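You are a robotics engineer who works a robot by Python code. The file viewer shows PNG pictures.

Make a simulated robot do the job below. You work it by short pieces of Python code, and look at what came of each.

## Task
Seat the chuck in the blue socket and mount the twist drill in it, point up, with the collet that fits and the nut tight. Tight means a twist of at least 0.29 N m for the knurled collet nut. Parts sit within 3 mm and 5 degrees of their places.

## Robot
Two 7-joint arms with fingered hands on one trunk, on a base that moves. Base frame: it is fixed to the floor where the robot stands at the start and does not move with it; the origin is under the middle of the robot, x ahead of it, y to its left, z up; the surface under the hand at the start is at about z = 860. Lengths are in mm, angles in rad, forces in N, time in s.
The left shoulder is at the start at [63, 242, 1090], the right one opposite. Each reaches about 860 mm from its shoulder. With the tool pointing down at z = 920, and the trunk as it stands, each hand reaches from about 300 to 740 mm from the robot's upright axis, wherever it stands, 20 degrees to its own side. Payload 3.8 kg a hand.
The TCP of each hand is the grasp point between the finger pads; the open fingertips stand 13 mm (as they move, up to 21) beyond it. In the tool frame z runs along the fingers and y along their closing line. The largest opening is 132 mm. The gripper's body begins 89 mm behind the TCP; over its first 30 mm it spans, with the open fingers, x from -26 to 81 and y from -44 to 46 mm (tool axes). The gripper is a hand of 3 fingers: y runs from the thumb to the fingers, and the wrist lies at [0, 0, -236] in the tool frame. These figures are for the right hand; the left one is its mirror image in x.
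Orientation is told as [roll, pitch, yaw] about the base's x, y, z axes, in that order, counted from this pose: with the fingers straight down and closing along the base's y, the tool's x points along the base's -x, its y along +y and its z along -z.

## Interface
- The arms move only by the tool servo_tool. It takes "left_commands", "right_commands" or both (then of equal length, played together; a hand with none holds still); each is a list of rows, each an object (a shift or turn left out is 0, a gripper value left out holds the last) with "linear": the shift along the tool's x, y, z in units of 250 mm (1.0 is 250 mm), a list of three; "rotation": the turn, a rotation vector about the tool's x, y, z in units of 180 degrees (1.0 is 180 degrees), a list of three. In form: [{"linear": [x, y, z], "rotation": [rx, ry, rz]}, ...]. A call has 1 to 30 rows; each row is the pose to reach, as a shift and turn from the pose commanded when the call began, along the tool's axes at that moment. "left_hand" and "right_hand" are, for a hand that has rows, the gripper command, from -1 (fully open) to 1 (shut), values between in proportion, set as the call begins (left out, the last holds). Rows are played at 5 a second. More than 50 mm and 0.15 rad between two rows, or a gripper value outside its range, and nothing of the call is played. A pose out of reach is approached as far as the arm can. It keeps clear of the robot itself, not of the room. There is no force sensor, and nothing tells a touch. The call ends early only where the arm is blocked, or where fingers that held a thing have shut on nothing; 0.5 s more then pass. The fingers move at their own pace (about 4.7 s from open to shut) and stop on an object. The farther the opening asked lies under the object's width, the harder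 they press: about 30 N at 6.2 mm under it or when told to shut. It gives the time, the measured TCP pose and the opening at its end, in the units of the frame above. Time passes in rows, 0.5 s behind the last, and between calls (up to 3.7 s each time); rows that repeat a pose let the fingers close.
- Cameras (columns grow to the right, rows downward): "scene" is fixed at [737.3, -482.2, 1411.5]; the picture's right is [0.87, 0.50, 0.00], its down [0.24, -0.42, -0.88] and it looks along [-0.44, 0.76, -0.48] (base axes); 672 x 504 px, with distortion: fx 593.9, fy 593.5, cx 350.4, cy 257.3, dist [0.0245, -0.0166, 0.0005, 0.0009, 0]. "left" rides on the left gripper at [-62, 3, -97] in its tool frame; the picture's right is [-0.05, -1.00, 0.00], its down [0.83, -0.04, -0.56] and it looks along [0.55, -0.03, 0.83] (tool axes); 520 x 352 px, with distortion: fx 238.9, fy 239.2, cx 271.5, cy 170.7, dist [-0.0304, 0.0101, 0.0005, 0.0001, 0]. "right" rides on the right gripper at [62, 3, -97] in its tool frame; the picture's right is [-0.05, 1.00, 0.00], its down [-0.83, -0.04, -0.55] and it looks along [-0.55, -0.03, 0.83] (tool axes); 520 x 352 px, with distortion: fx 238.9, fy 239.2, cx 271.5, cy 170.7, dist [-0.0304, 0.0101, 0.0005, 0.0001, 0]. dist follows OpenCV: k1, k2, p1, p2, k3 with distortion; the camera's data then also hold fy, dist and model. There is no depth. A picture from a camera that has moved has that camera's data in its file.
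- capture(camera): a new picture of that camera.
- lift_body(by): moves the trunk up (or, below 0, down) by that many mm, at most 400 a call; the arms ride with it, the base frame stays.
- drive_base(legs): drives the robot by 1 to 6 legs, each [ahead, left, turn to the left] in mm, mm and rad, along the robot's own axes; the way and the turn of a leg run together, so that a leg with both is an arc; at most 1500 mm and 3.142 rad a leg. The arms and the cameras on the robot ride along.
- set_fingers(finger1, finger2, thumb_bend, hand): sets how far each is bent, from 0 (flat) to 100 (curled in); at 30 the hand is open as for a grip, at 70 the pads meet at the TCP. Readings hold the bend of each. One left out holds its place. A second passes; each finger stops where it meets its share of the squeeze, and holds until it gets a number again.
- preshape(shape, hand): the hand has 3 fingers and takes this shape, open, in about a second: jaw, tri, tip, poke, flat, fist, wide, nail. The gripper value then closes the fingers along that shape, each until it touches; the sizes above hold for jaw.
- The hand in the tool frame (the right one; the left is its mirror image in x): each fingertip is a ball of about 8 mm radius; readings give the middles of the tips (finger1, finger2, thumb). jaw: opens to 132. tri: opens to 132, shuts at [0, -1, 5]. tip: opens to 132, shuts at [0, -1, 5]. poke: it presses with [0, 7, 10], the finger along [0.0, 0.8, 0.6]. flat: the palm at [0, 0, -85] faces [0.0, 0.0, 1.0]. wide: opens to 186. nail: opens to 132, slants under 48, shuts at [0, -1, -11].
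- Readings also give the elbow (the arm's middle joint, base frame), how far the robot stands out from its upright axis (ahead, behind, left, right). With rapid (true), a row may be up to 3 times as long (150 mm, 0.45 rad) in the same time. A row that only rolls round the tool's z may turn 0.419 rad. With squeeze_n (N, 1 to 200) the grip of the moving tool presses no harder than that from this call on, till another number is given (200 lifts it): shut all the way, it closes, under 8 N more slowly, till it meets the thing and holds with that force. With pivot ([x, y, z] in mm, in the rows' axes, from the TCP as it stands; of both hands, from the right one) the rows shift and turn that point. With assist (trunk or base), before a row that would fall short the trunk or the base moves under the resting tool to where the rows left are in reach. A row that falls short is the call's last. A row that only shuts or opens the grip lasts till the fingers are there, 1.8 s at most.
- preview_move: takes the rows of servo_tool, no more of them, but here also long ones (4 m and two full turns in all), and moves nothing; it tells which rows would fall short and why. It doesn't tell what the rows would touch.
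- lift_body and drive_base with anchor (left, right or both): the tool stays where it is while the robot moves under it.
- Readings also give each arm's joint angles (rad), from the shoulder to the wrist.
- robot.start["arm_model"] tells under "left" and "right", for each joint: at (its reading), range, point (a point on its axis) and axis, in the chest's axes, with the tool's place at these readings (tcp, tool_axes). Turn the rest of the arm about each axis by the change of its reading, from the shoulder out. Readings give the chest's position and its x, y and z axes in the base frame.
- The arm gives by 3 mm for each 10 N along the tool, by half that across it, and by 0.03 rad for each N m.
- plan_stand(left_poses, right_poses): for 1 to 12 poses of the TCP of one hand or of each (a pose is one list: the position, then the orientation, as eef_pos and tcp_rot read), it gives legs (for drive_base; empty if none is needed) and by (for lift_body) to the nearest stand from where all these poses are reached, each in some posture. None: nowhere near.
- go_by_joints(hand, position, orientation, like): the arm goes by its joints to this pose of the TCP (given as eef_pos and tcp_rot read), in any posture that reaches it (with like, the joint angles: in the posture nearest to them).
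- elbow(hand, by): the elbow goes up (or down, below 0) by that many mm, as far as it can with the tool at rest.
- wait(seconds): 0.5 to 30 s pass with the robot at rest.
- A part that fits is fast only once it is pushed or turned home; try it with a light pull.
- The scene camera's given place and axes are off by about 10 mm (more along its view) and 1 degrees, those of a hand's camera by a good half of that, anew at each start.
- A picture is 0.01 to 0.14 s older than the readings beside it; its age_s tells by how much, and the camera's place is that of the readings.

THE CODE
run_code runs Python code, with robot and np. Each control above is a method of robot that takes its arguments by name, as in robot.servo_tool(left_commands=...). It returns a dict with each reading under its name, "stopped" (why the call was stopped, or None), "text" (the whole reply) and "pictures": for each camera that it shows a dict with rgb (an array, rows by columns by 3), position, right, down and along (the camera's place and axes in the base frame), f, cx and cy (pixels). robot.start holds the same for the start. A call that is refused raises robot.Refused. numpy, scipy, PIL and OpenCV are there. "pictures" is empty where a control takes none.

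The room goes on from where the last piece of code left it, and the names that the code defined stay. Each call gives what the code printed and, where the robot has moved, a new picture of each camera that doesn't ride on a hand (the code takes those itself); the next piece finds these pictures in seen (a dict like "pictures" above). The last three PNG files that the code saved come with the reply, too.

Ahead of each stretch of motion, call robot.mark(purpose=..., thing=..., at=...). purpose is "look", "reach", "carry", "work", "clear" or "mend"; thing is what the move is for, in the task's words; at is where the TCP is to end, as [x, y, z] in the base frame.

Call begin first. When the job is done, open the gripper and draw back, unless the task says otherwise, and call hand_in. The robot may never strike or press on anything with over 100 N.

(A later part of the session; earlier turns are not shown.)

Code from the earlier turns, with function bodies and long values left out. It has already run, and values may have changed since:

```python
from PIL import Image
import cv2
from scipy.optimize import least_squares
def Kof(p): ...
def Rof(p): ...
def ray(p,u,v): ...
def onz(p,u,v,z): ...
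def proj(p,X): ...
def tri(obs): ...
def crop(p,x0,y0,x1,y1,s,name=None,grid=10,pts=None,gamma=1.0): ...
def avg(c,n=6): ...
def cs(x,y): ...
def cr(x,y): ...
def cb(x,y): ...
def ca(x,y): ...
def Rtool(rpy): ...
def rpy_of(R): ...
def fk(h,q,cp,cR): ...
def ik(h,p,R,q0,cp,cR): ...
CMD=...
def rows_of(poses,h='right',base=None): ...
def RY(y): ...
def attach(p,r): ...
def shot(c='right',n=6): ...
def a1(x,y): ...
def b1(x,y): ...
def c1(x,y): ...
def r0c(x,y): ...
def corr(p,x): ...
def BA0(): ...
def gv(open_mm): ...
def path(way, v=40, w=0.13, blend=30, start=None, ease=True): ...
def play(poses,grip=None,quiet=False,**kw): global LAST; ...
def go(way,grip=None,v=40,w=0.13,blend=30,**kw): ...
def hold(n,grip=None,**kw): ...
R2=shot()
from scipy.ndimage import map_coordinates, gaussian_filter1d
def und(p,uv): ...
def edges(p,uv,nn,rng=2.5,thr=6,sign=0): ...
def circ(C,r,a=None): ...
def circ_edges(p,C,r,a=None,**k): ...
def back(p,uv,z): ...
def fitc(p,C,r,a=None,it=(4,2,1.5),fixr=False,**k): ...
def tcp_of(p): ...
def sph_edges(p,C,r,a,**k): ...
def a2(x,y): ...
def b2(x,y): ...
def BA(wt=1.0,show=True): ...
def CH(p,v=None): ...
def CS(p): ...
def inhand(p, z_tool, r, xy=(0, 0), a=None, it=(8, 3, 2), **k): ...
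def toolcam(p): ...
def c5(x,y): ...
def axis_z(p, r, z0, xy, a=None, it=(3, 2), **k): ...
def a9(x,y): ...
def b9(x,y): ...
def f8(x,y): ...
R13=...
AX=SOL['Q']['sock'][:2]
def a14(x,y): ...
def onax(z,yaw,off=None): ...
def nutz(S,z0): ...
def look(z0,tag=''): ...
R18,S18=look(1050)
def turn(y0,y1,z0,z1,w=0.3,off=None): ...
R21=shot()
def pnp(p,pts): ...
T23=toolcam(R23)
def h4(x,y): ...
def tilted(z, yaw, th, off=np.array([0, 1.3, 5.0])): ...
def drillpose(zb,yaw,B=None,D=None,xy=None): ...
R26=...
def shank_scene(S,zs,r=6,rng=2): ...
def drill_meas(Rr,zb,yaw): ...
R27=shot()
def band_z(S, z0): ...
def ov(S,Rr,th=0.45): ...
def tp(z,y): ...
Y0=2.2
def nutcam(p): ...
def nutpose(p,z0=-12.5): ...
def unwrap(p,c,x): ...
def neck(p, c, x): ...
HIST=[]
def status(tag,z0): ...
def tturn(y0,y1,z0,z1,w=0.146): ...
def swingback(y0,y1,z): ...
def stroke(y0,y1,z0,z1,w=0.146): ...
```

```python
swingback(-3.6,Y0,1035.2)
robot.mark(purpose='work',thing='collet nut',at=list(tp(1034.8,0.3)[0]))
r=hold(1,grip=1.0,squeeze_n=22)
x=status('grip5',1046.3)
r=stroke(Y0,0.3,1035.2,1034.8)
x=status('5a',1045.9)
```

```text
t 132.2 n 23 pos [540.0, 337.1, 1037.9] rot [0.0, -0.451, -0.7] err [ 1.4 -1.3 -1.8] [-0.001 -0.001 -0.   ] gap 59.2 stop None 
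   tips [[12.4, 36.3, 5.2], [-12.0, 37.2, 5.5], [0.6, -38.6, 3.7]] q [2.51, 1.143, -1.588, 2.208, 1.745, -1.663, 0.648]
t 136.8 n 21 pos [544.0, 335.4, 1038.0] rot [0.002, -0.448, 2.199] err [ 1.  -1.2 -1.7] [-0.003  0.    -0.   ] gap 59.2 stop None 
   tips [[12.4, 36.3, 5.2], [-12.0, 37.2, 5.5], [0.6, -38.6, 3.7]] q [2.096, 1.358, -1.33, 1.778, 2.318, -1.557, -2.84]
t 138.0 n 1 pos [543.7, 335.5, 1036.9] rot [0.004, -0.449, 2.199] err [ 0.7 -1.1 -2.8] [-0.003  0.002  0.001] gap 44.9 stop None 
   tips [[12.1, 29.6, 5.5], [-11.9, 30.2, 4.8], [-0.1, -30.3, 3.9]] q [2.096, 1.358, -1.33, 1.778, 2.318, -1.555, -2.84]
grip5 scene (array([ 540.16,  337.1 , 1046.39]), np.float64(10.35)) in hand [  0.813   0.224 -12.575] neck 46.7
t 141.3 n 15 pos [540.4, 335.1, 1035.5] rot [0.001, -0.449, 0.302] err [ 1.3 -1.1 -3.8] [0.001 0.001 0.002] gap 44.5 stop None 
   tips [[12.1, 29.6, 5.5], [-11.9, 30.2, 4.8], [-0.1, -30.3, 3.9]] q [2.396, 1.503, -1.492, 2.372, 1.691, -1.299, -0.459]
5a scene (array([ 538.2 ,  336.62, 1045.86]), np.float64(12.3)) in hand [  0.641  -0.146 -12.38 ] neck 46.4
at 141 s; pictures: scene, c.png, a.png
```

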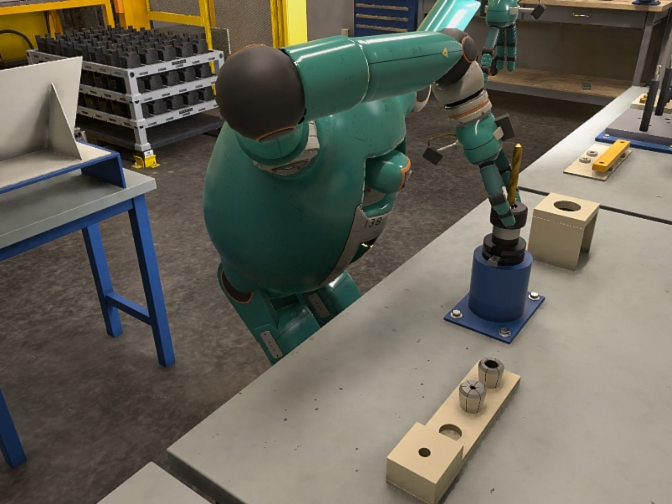

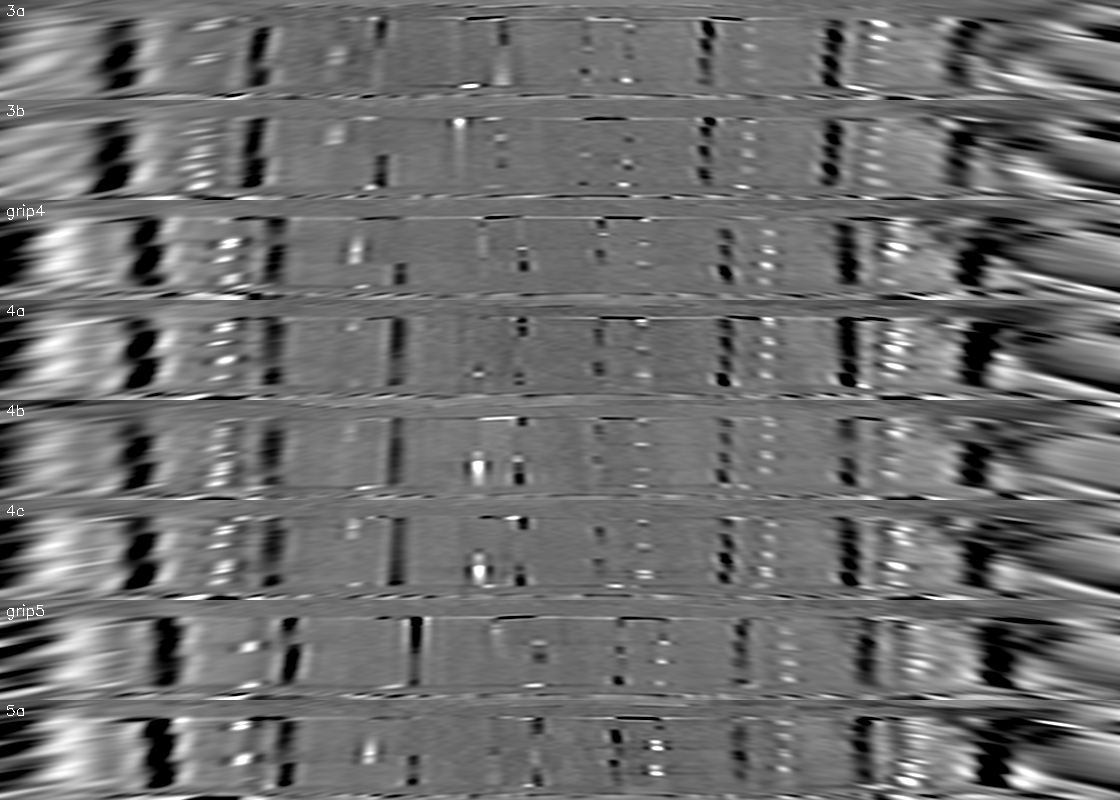

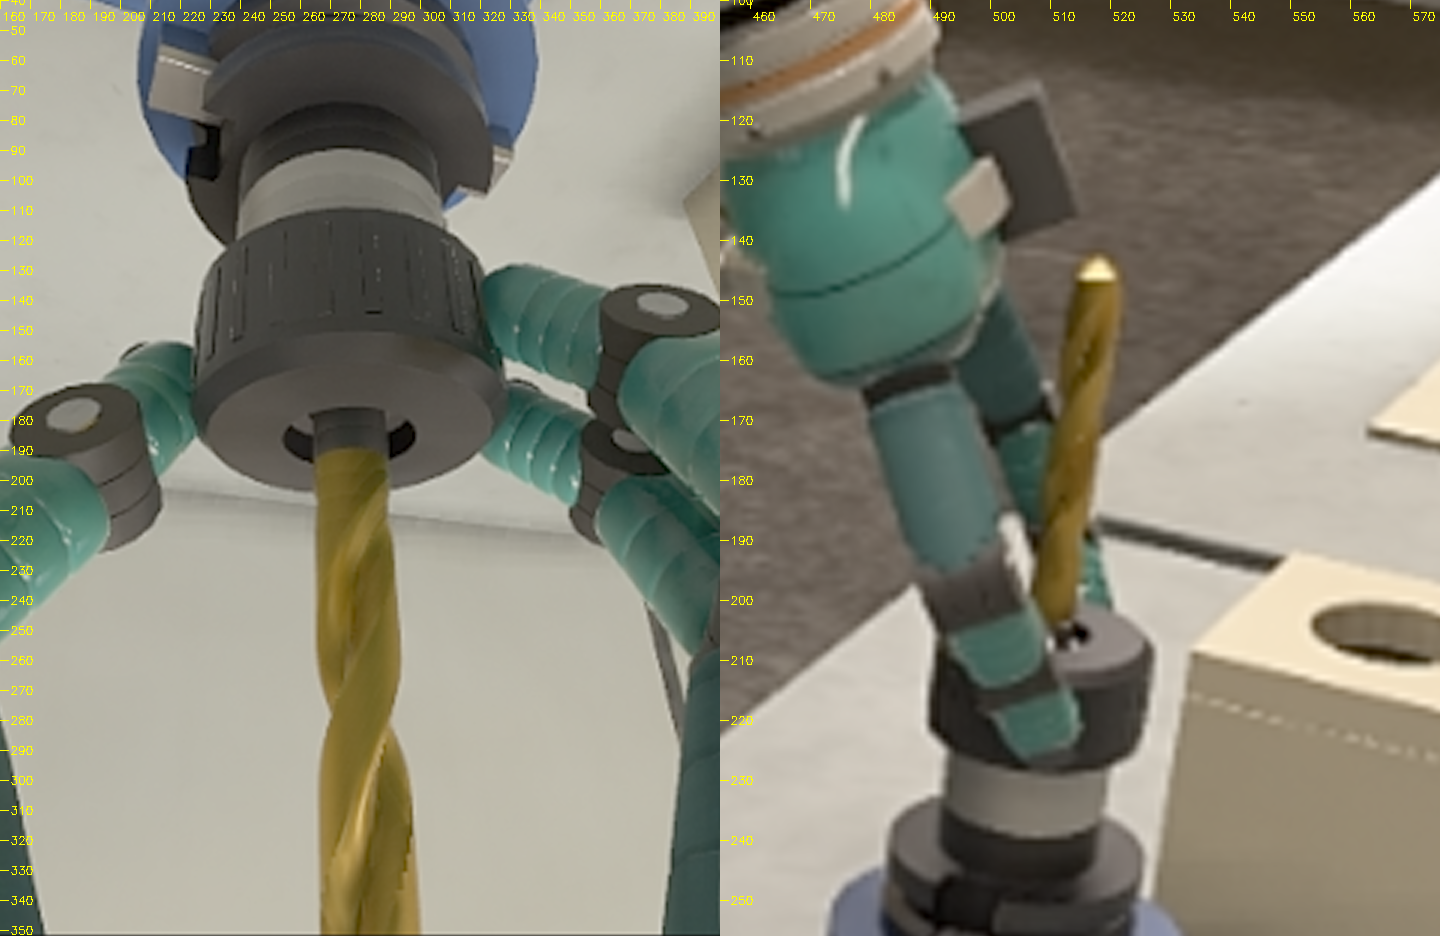

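```python
r=stroke(0.3,-0.6,1034.8,1034.7,w=0.11)
x=status('5b',1045.7)
```

```text
t 143.6 n 10 pos [539.2, 336.3, 1036.0] rot [-0.001, -0.447, -0.589] err [ 0.7 -1.9 -3.2] [0.001 0.003 0.011] gap 44.2 stop None 
   tips [[12.2, 29.2, 5.1], [-11.9, 30.2, 4.8], [-0.1, -30.3, 3.9]] q [2.508, 1.178, -1.583, 2.241, 1.724, -1.623, 0.548]
5b scene (array([ 540.15,  337.1 , 1045.78]), np.float64(10.44)) in hand [  0.601  -0.312 -12.265] neck 46.15
at 144 s; pictures: scene, c.png, a.png
```

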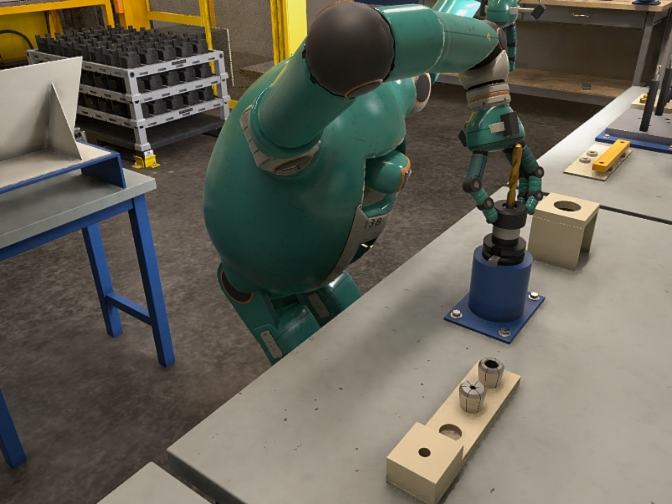

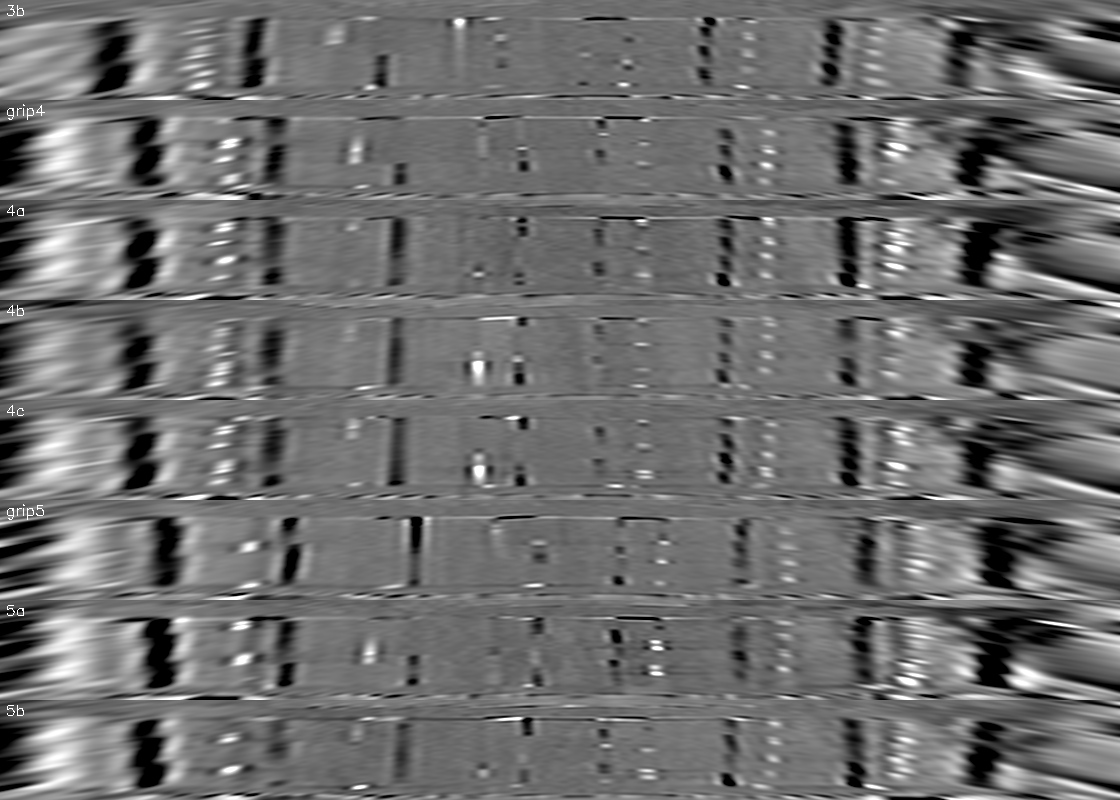

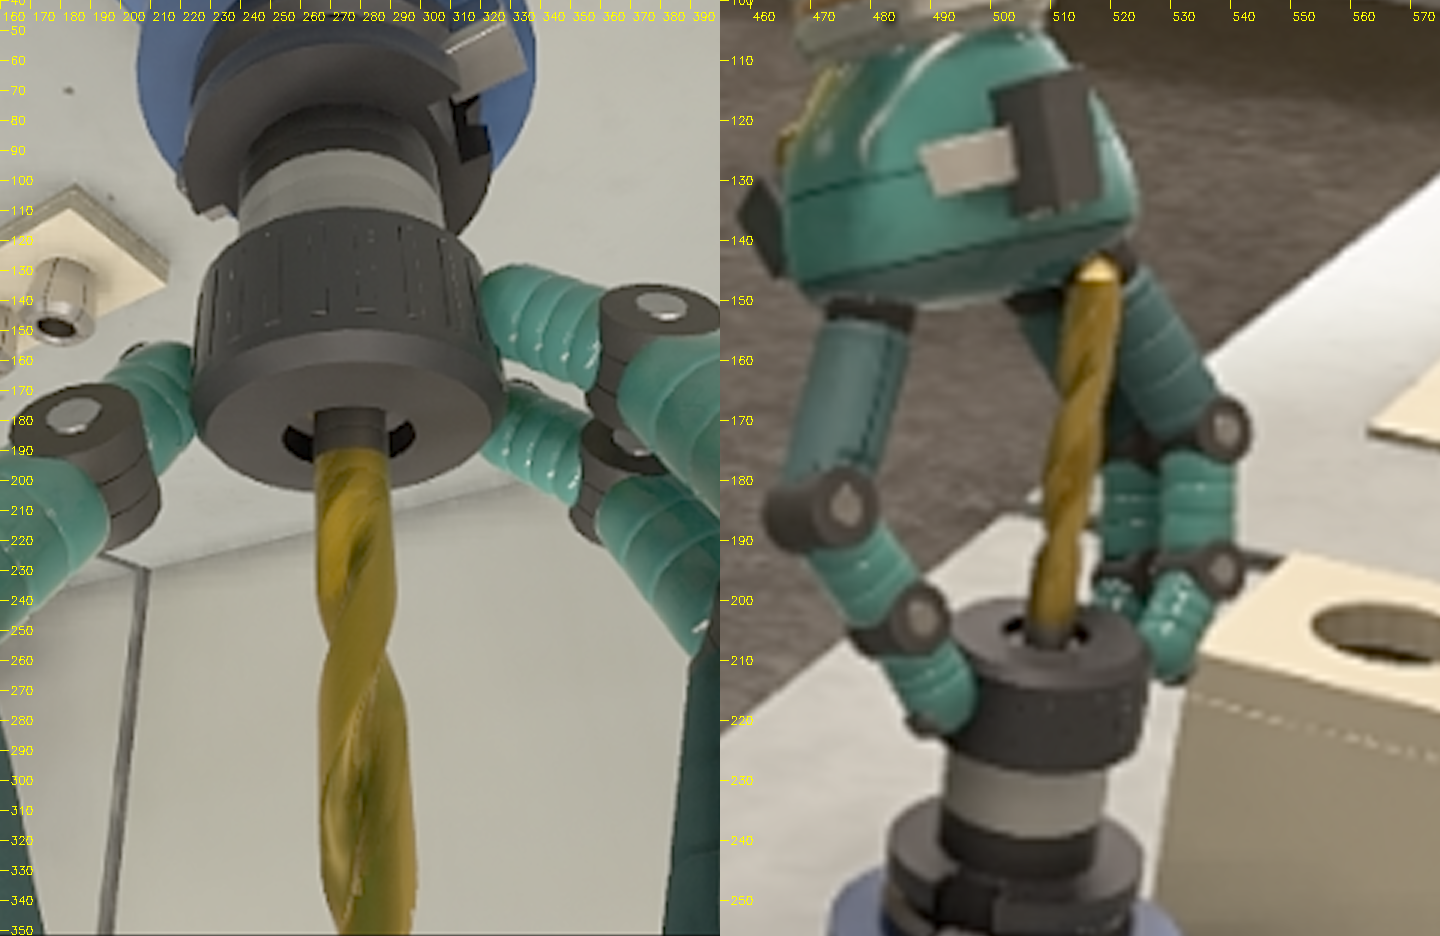

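```python
r=stroke(-0.6,-1.05,1034.7,1034.7,w=0.08)
x=status('5c',1045.7)
```

```text
t 145.3 n 7 pos [539.3, 339.9, 1036.1] rot [-0.005, -0.454, -1.024] err [ 0.3  0.7 -3.1] [-0.006  0.002  0.024] gap 44.2 stop None 
   tips [[11.7, 27.8, 4.3], [-11.9, 30.2, 4.8], [0.4, -32.0, 3.8]] q [2.531, 1.045, -1.649, 2.084, 1.838, -1.723, 0.918]
5c scene (array([ 540.04,  337.07, 1045.7 ]), np.float64(10.45)) in hand [ -1.613  -0.815 -12.189] neck 46.55
at 145 s; pictures: scene, c.png, a.png
```

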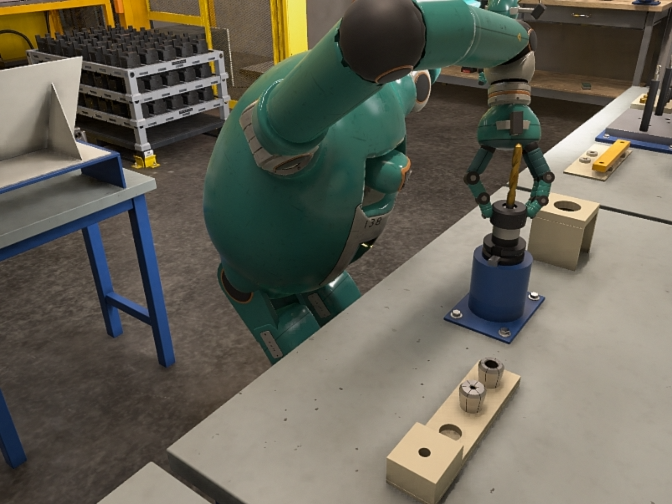

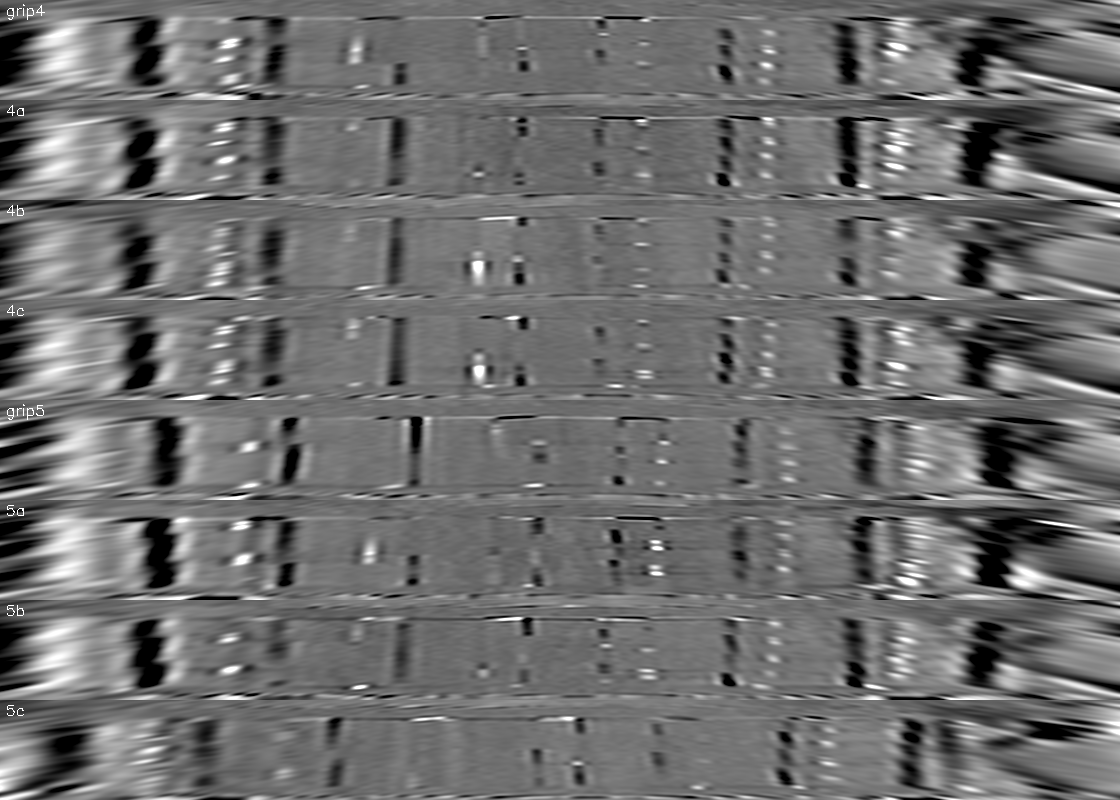

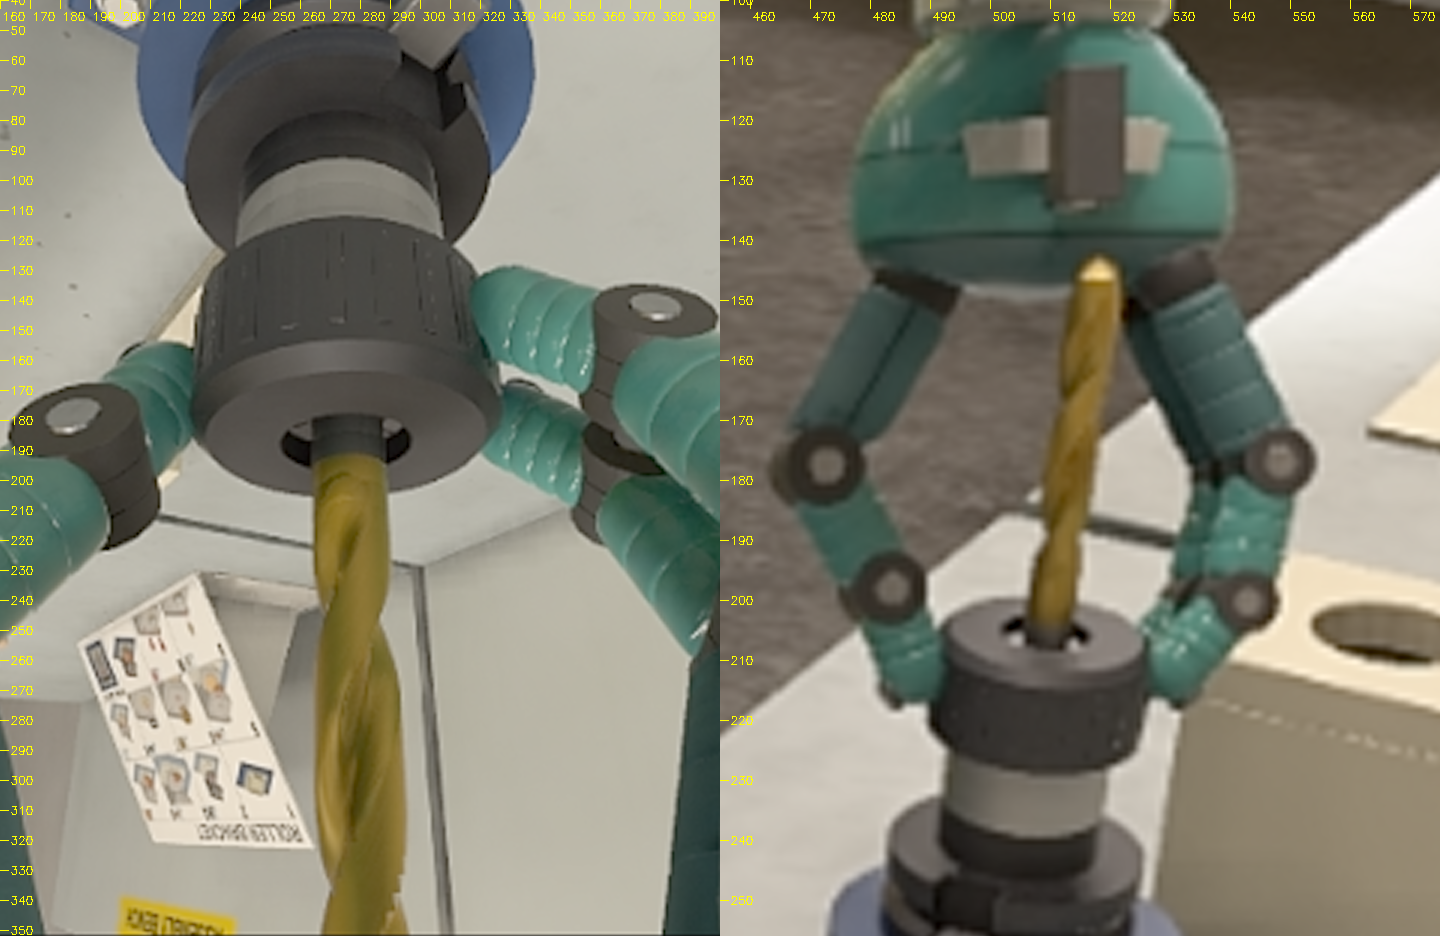

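```python
YE=-1.05
OFFP=np.array([-0.1,3.4,0])
robot.mark(purpose='clear',thing='collet nut',at=list(tp(1075,YE)[0]))
r=hold(1,grip=gv(57))
x=status('free',1045.7)
robot.mark(purpose='reach',thing='twist drill',at=list(onax(1095,YE,OFFP)[0]))
pp=path([tp(1066,YE),onax(1095,YE,OFFP)],v=14,w=0.12,blend=6)
pv=robot.preview_move(right_commands=rows_of(pp));print(len(pp),pv['text'])
if r['right_finger_gap']>54 and 'every row' in pv['text']:
    r=play(pp)
    R40=shot();S40=shot('scene',10)
    print('nut in hand',inhand(R40,1093.7-1045.7,22.88,xy=(0,3.4),a=np.r_[-130:135:10],it=(4,2,1.5))[:2],nutz(S40,1045.7))
    pts=np.r_[[[0,3.4+s,z] for s in(-6,6) for z in range(-40,50,5)]]
    Image.fromarray(np.hstack([crop(R40,160,40,400,352,3,gamma=0.7,pts=proj(T23,pts)),crop(S40,455,100,575,256,6,gamma=0.7)])).save('b.png')
```

```text
t 146.4 n 1 pos [540.1, 337.3, 1036.6] rot [-0.004, -0.454, -1.048] err [ 1.1 -1.9 -2.6] [-0.005  0.001  0.   ] gap 57.1 stop None 
   tips [[12.0, 36.3, 5.0], [-12.1, 35.5, 5.2], [-0.2, -37.3, 3.6]] q [2.532, 1.044, -1.655, 2.079, 1.841, -1.728, 0.934]
free scene (array([ 540.11,  337.09, 1045.81]), np.float64(10.33)) in hand [ -0.203  -0.263 -12.138] neck 47.0
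8 every row is in reach
right fingertips at the last pose, as now bent (base frame): [[565.0, 364.0, 1088.0], [576.0, 343.0, 1088.0], [506.0, 317.0, 1089.0]]
t 148.3 n 8 pos [538.7, 335.5, 1093.2] rot [0.003, -0.002, -1.044] err [ 0.8 -0.7 -1.8] [-0.    -0.004  0.006] gap 56.8 stop None 
   tips [[11.9, 36.4, 4.6], [-12.1, 35.5, 5.2], [-0.2, -37.3, 3.6]] q [2.491, 1.264, -1.515, 1.876, 2.138, -1.679, 0.623]
nut in hand (array([ 1.392,  2.348, 48.   ]), np.float64(25.17481781934371)) (array([ 540.1 ,  337.09, 1045.8 ]), np.float64(10.39))
at 148 s; pictures: scene, c.png, a.png, b.png
```

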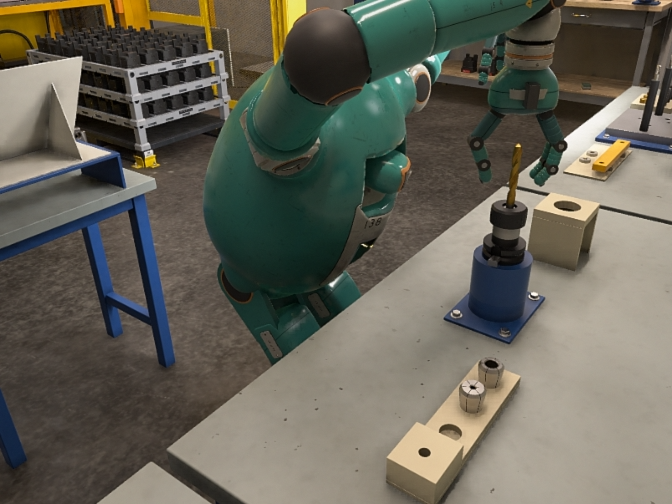

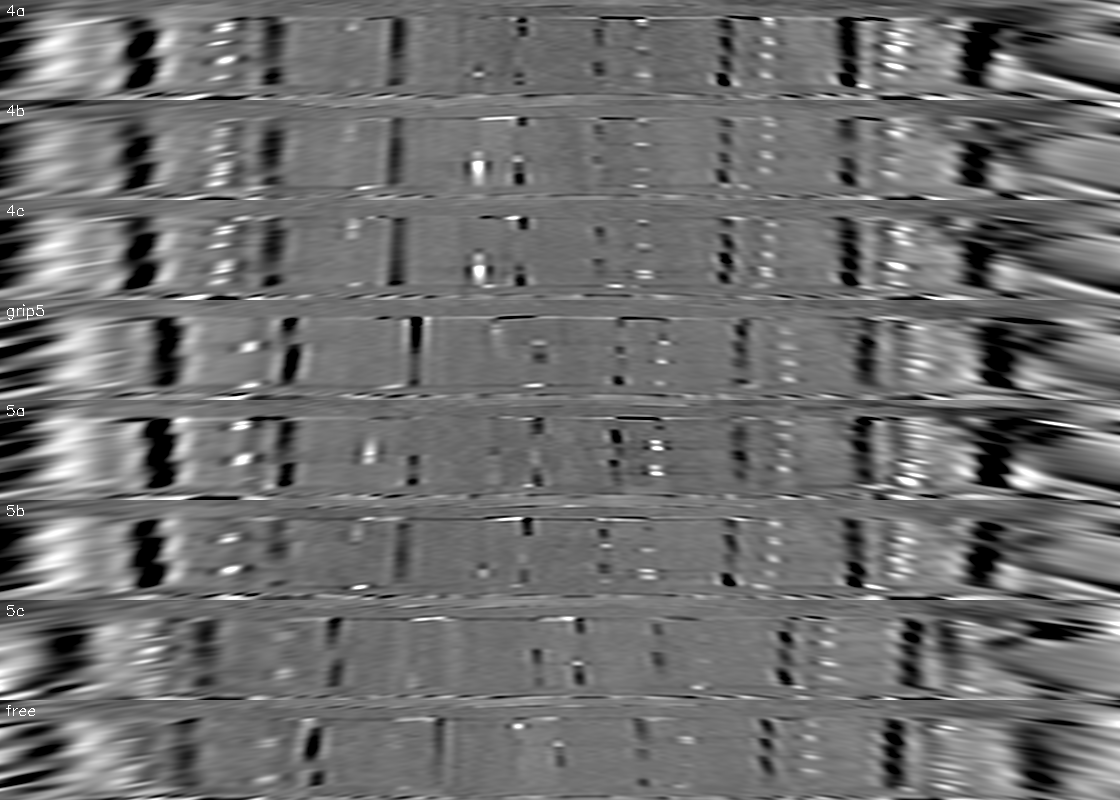

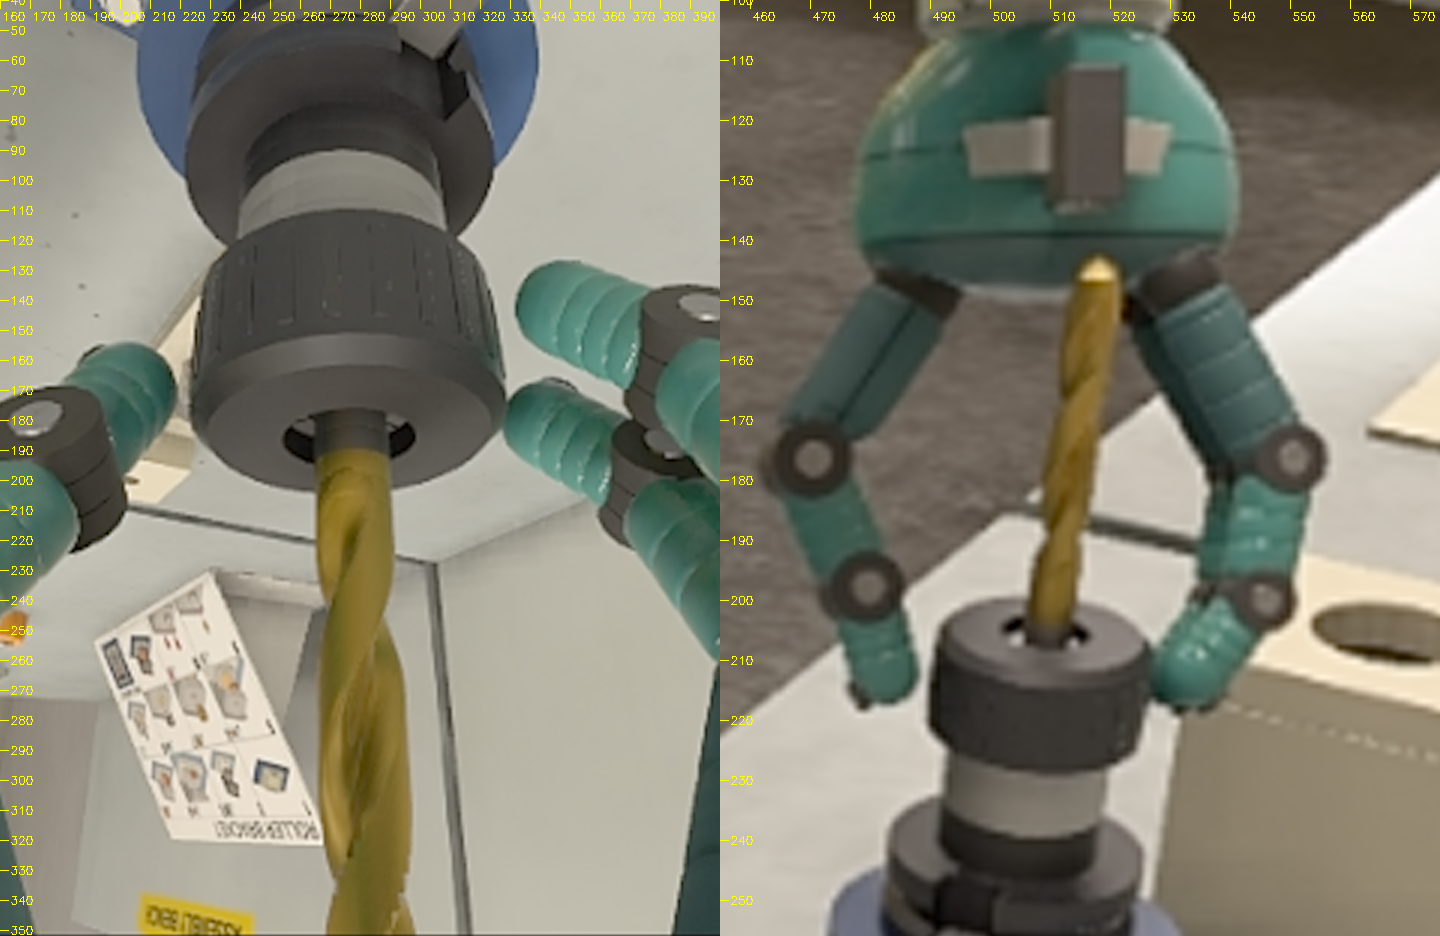

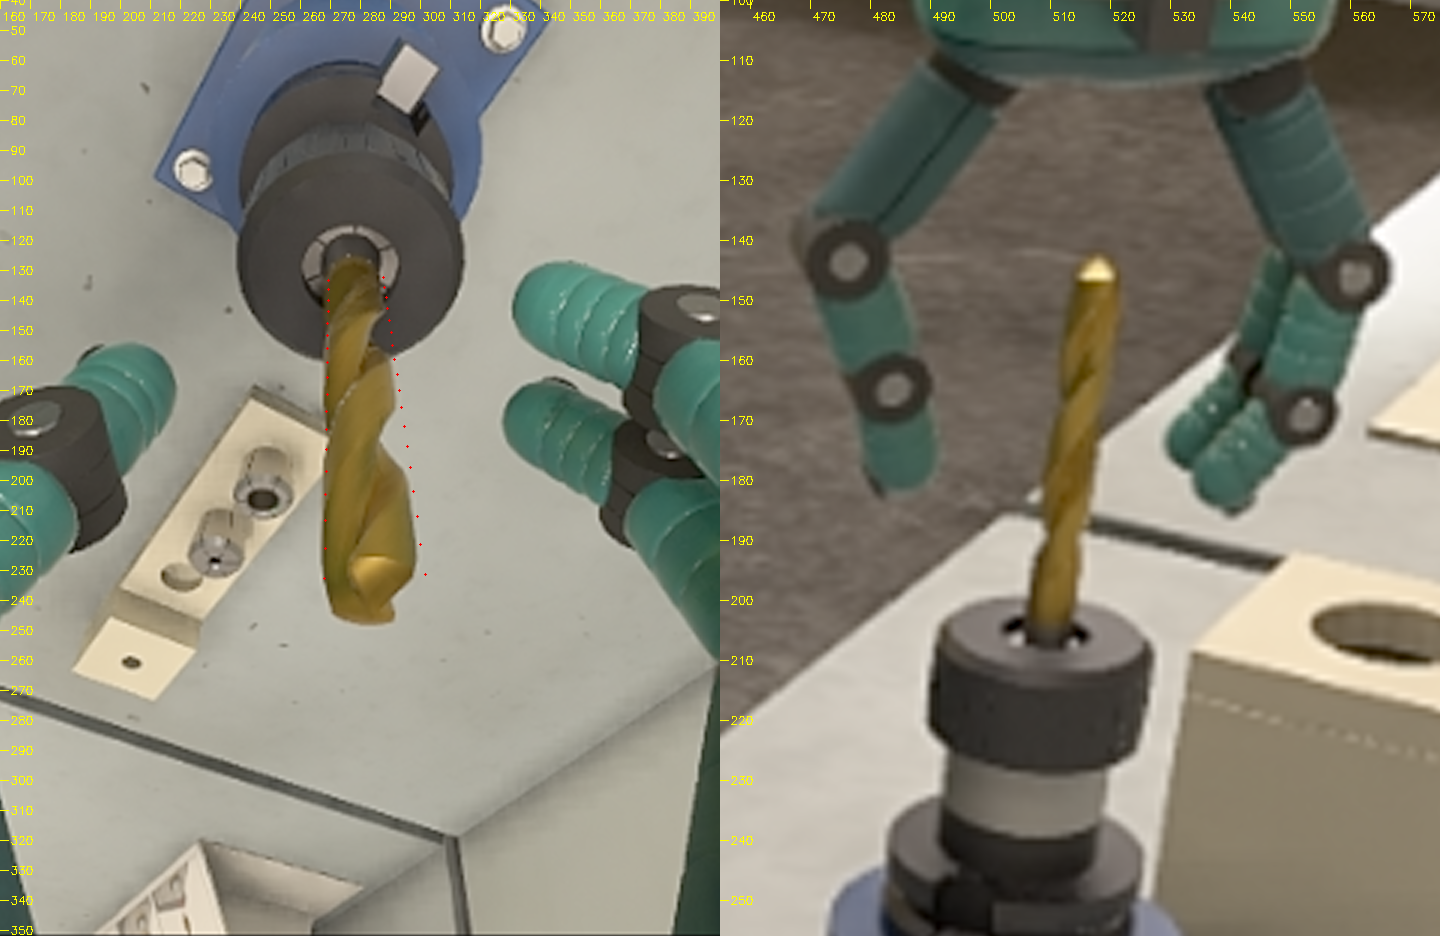

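```python
def tipz(S):
    c=CS(S);zs=np.arange(1130,1147,0.05);uv=proj(c,[np.r_[AX,z] for z in zs])
    pr=map_coordinates(S['rgb'][...,0],[uv[:,1],uv[:,0]],order=3);return round(zs[np.argmin(gaussian_filter1d(pr,12,order=1))],2)
p=CMD['right'][0]+RY(YE)@np.array([0,-0.6,0])
robot.mark(purpose='work',thing='twist drill',at=list(p+[0,0,2.5]))
r=play([(p,RY(YE))]*11,grip=1.0,squeeze_n=7)
if r['right_finger_gap']>4: r=hold(1)
R41=shot();S41=shot('scene',10)
print('before',tipz(S40),tipz(S41),nutz(S41,1045.8))
if r['right_finger_gap']<4:
    r=play([(p+[0,0,1.2],RY(YE)),(p+[0,0,2.5],RY(YE))])
    R42=shot();S42=shot('scene',10)
    print('pulled',tipz(S42),nutz(S42,1045.8))
    Image.fromarray(np.hstack([crop(s,475,125,555,275,6,gamma=0.7) for s in (S40,S41,S42)])).save('a.png')
    Image.fromarray(np.hstack([crop(s,200,40,360,270,4,gamma=0.7) for s in (R41,R42)])).save('b.png')
```

```text
t 152.9 n 11 pos [536.9, 335.2, 1092.2] rot [0.0, -0.004, -1.045] err [-0.5 -0.7 -2.8] [-0.003 -0.002  0.005] gap 2.1 stop None 
   tips [[12.3, 6.7, 5.7], [-11.3, 6.2, 4.9], [0.1, -9.6, 4.2]] q [2.491, 1.265, -1.515, 1.88, 2.136, -1.679, 0.627]
before 1139.5 1139.45 (array([ 540.05,  337.07, 1045.57]), np.float64(10.42))
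t 153.8 n 2 pos [538.5, 335.2, 1094.5] rot [0.0, -0.004, -1.045] err [ 1.1 -0.7 -3. ] [-0.003 -0.002  0.005] gap 2.1 stop None 
   tips [[12.3, 6.7, 5.7], [-11.3, 6.2, 4.9], [0.1, -9.6, 4.2]] q [2.494, 1.264, -1.513, 1.874, 2.14, -1.684, 0.625]
pulled 1141.65 (array([ 540.03,  337.07, 1045.59]), np.float64(10.41))
at 154 s; pictures: scene, a.png, b.png
```

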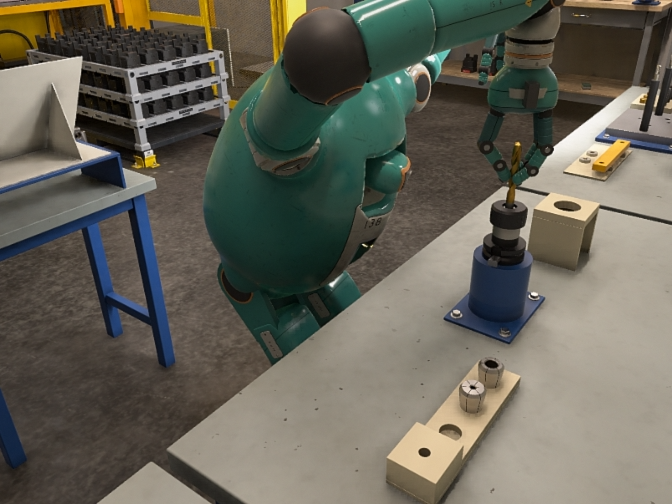

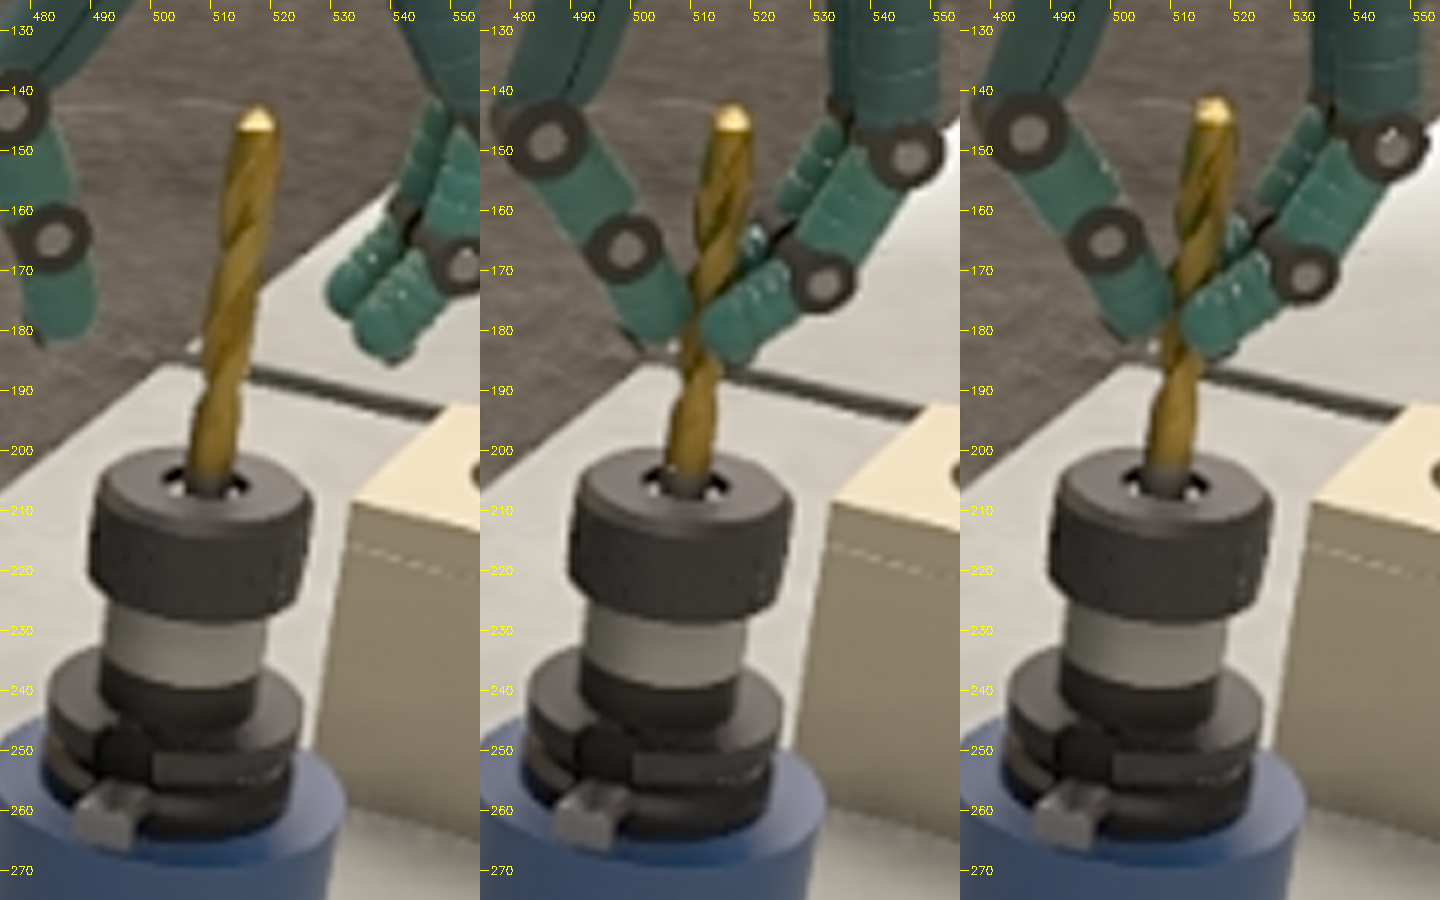

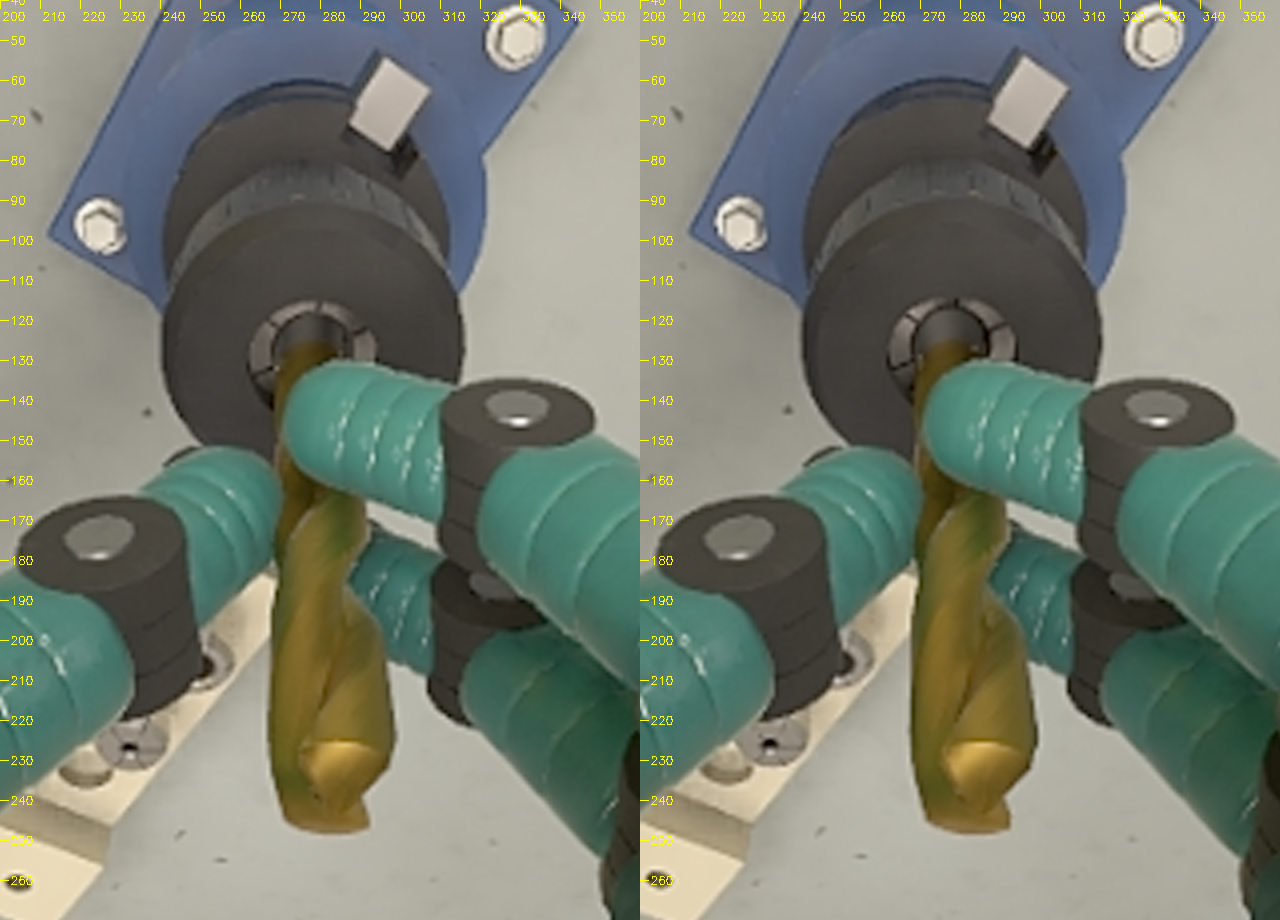

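```python
def topview(p,z,half=14,s=16,gamma=0.6,ctr=None):
    c=CH(p);ac=np.degrees(rpy_of(p['R'])[2])+180
    g=np.arange(-half,half,1/s);Xg,Yg=np.meshgrid(g,-g)
    uv=proj(c,np.c_[Xg.ravel()+ctr[0],Yg.ravel()+ctr[1],0*Xg.ravel()+z]).astype(np.float32)
    im=cv2.remap(p['rgb'].astype(np.float32),uv[:,0].reshape(Xg.shape),uv[:,1].reshape(Xg.shape),cv2.INTER_CUBIC)
    return (255*(np.clip(im,0,255)/255)**gamma).astype(np.uint8)
ims=[cv2.putText(topview(p,1040.4,ctr=AX,s=12).copy(),n,(5,15),0,0.6,(255,255,0),1) for n,p in [('13',R13),('18',R18),('21',R21),('26',R26),('27',R27),('40',R40),('41',R41),('42',R42)]]
Image.fromarray(np.vstack([np.hstack(ims[:4]),np.hstack(ims[4:])])).save('a.png')
fl=R2['rgb'].copy();fl=np.clip(fl*6,0,255);crop(fl,240,105,312,170,10,'b.png')
# nut height against the chuck, from many edges in the hand pictures
def multi(p,zn):
    c,x=nutpose(p)
    z0=x[2]+zn   # frame depth of world z=0
    spec=[('n',0,22.88,np.r_[-120:125:4]),('n',25.9,25.3,np.r_[-55:56:2]),('c',1000.0,19.2,np.r_[-60:61:2]),('c',987.3,31.5,np.r_[-100:-65:3,66:100:3]),('c',962.3,43.87,np.r_[-100:-65:3,66:100:3])]
    zz=lambda s,y:(y[2]+s[1]-zn-y[3]) if s[0]=='n' else y[2]-s[1]
    y=np.array([x[0],x[1],z0,0])
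    for rng in (2.5,1.5):
        E=[circ_edges(c,[y[0],y[1],zz(s,y)],s[2],s[3],rng=rng,thr=3) for s in spec]
        f=lambda y:np.concatenate([np.linalg.norm(back(c,e,zz(s,y))[:,:2]-y[:2],axis=1)-s[2] for e,s in zip(E,spec) if len(e)])
        y=least_squares(f,y,loss='cauchy',f_scale=0.25).x
    return zn+y[3],y
def sc_gap(S):
    c=CS(S);d=np.r_[AX-c['position'][:2],0];a0=np.arctan2(-d[1],-d[0]);o=[]
    for rr,z0,sg in [(25.3,1021.5,-1),(19.2,1000,1)]:
        zs=np.arange(z0-7,z0+7,0.02);pr=0
        for a in a0+np.radians(np.arange(-30,31,2)):
            uv=proj(c,np.c_[0*zs+AX[0]+rr*np.cos(a),0*zs+AX[1]+rr*np.sin(a),zs]);pr=pr+map_coordinates(S['rgb'][200:260,470:540].mean(2),[uv[:,1]-200,uv[:,0]-470],order=3)
        o.append(zs[np.argmax(sg*gaussian_filter1d(pr,50,order=1))])
    return round(o[0],2),round(o[1],2),round(o[0]-o[1],2)
turns={'grip2':5.8,'2a':8.7,'2b':11.6,'grip3':11.6,'3a':14.5,'3b':17.4,'grip4':17.4,'4a':19.4,'4b':21.3,'4c':23.2,'grip5':23.2,'5a':25.1,'5b':26.0,'5c':26.3,'free':26.3}
for tag,Rr,Ss,_ in HIST:
    if tag in turns:
        zn=1052-turns[tag]*1.5/2/np.pi;m,y=multi(Rr,zn);g=sc_gap(Ss);print(tag,round(zn,2),'hand',round(m-zn,3),'scene',g,round(g[2]-(zn-1026),2))
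for s in (S40,S41,S42): print(sc_gap(s))
```

```text
grip2 1050.62 hand -0.186 scene (np.float64(1024.34), np.float64(999.9), np.float64(24.44)) -0.18
2a 1049.92 hand -0.342 scene (np.float64(1023.6), np.float64(999.76), np.float64(23.84)) -0.08
2b 1049.23 hand -0.131 scene (np.float64(1022.58), np.float64(999.36), np.float64(23.22)) -0.01
grip3 1049.23 hand -0.268 scene (np.float64(1022.56), np.float64(999.36), np.float64(23.2)) -0.03
3a 1048.54 hand -0.041 scene (np.float64(1021.58), np.float64(999.36), np.float64(22.22)) -0.32
3b 1047.85 hand -0.204 scene (np.float64(1021.04), np.float64(999.36), np.float64(21.68)) -0.17
grip4 1047.85 hand -0.242 scene (np.float64(1021.14), np.float64(999.36), np.float64(21.78)) -0.07
4a 1047.37 hand -0.155 scene (np.float64(1020.58), np.float64(999.36), np.float64(21.22)) -0.15
4b 1046.91 hand -0.028 scene (np.float64(1020.3), np.float64(999.36), np.float64(20.94)) 0.03
4c 1046.46 hand -0.19 scene (np.float64(1020.08), np.float64(999.36), np.float64(20.72)) 0.26
grip5 1046.46 hand -0.118 scene (np.float64(1020.08), np.float64(999.36), np.float64(20.72)) 0.26
5a 1046.01 hand -0.101 scene (np.float64(1019.5), np.float64(999.34), np.float64(20.16)) 0.15
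5b 1045.79 hand -0.164 scene (np.float64(1019.28), np.float64(999.38), np.float64(19.9)) 0.11
5c 1045.72 hand 0.013 scene (np.float64(1019.22), np.float64(999.34), np.float64(19.88)) 0.16
free 1045.72 hand 0.206 scene (np.float64(1019.42), np.float64(999.36), np.float64(20.06)) 0.34
(np.float64(1019.42), np.float64(999.36), np.float64(20.06))
(np.float64(1019.24), np.float64(999.34), np.float64(19.9))
(np.float64(1019.28), np.float64(999.34), np.float64(19.94))
at 154 s; pictures: a.png, b.png
```

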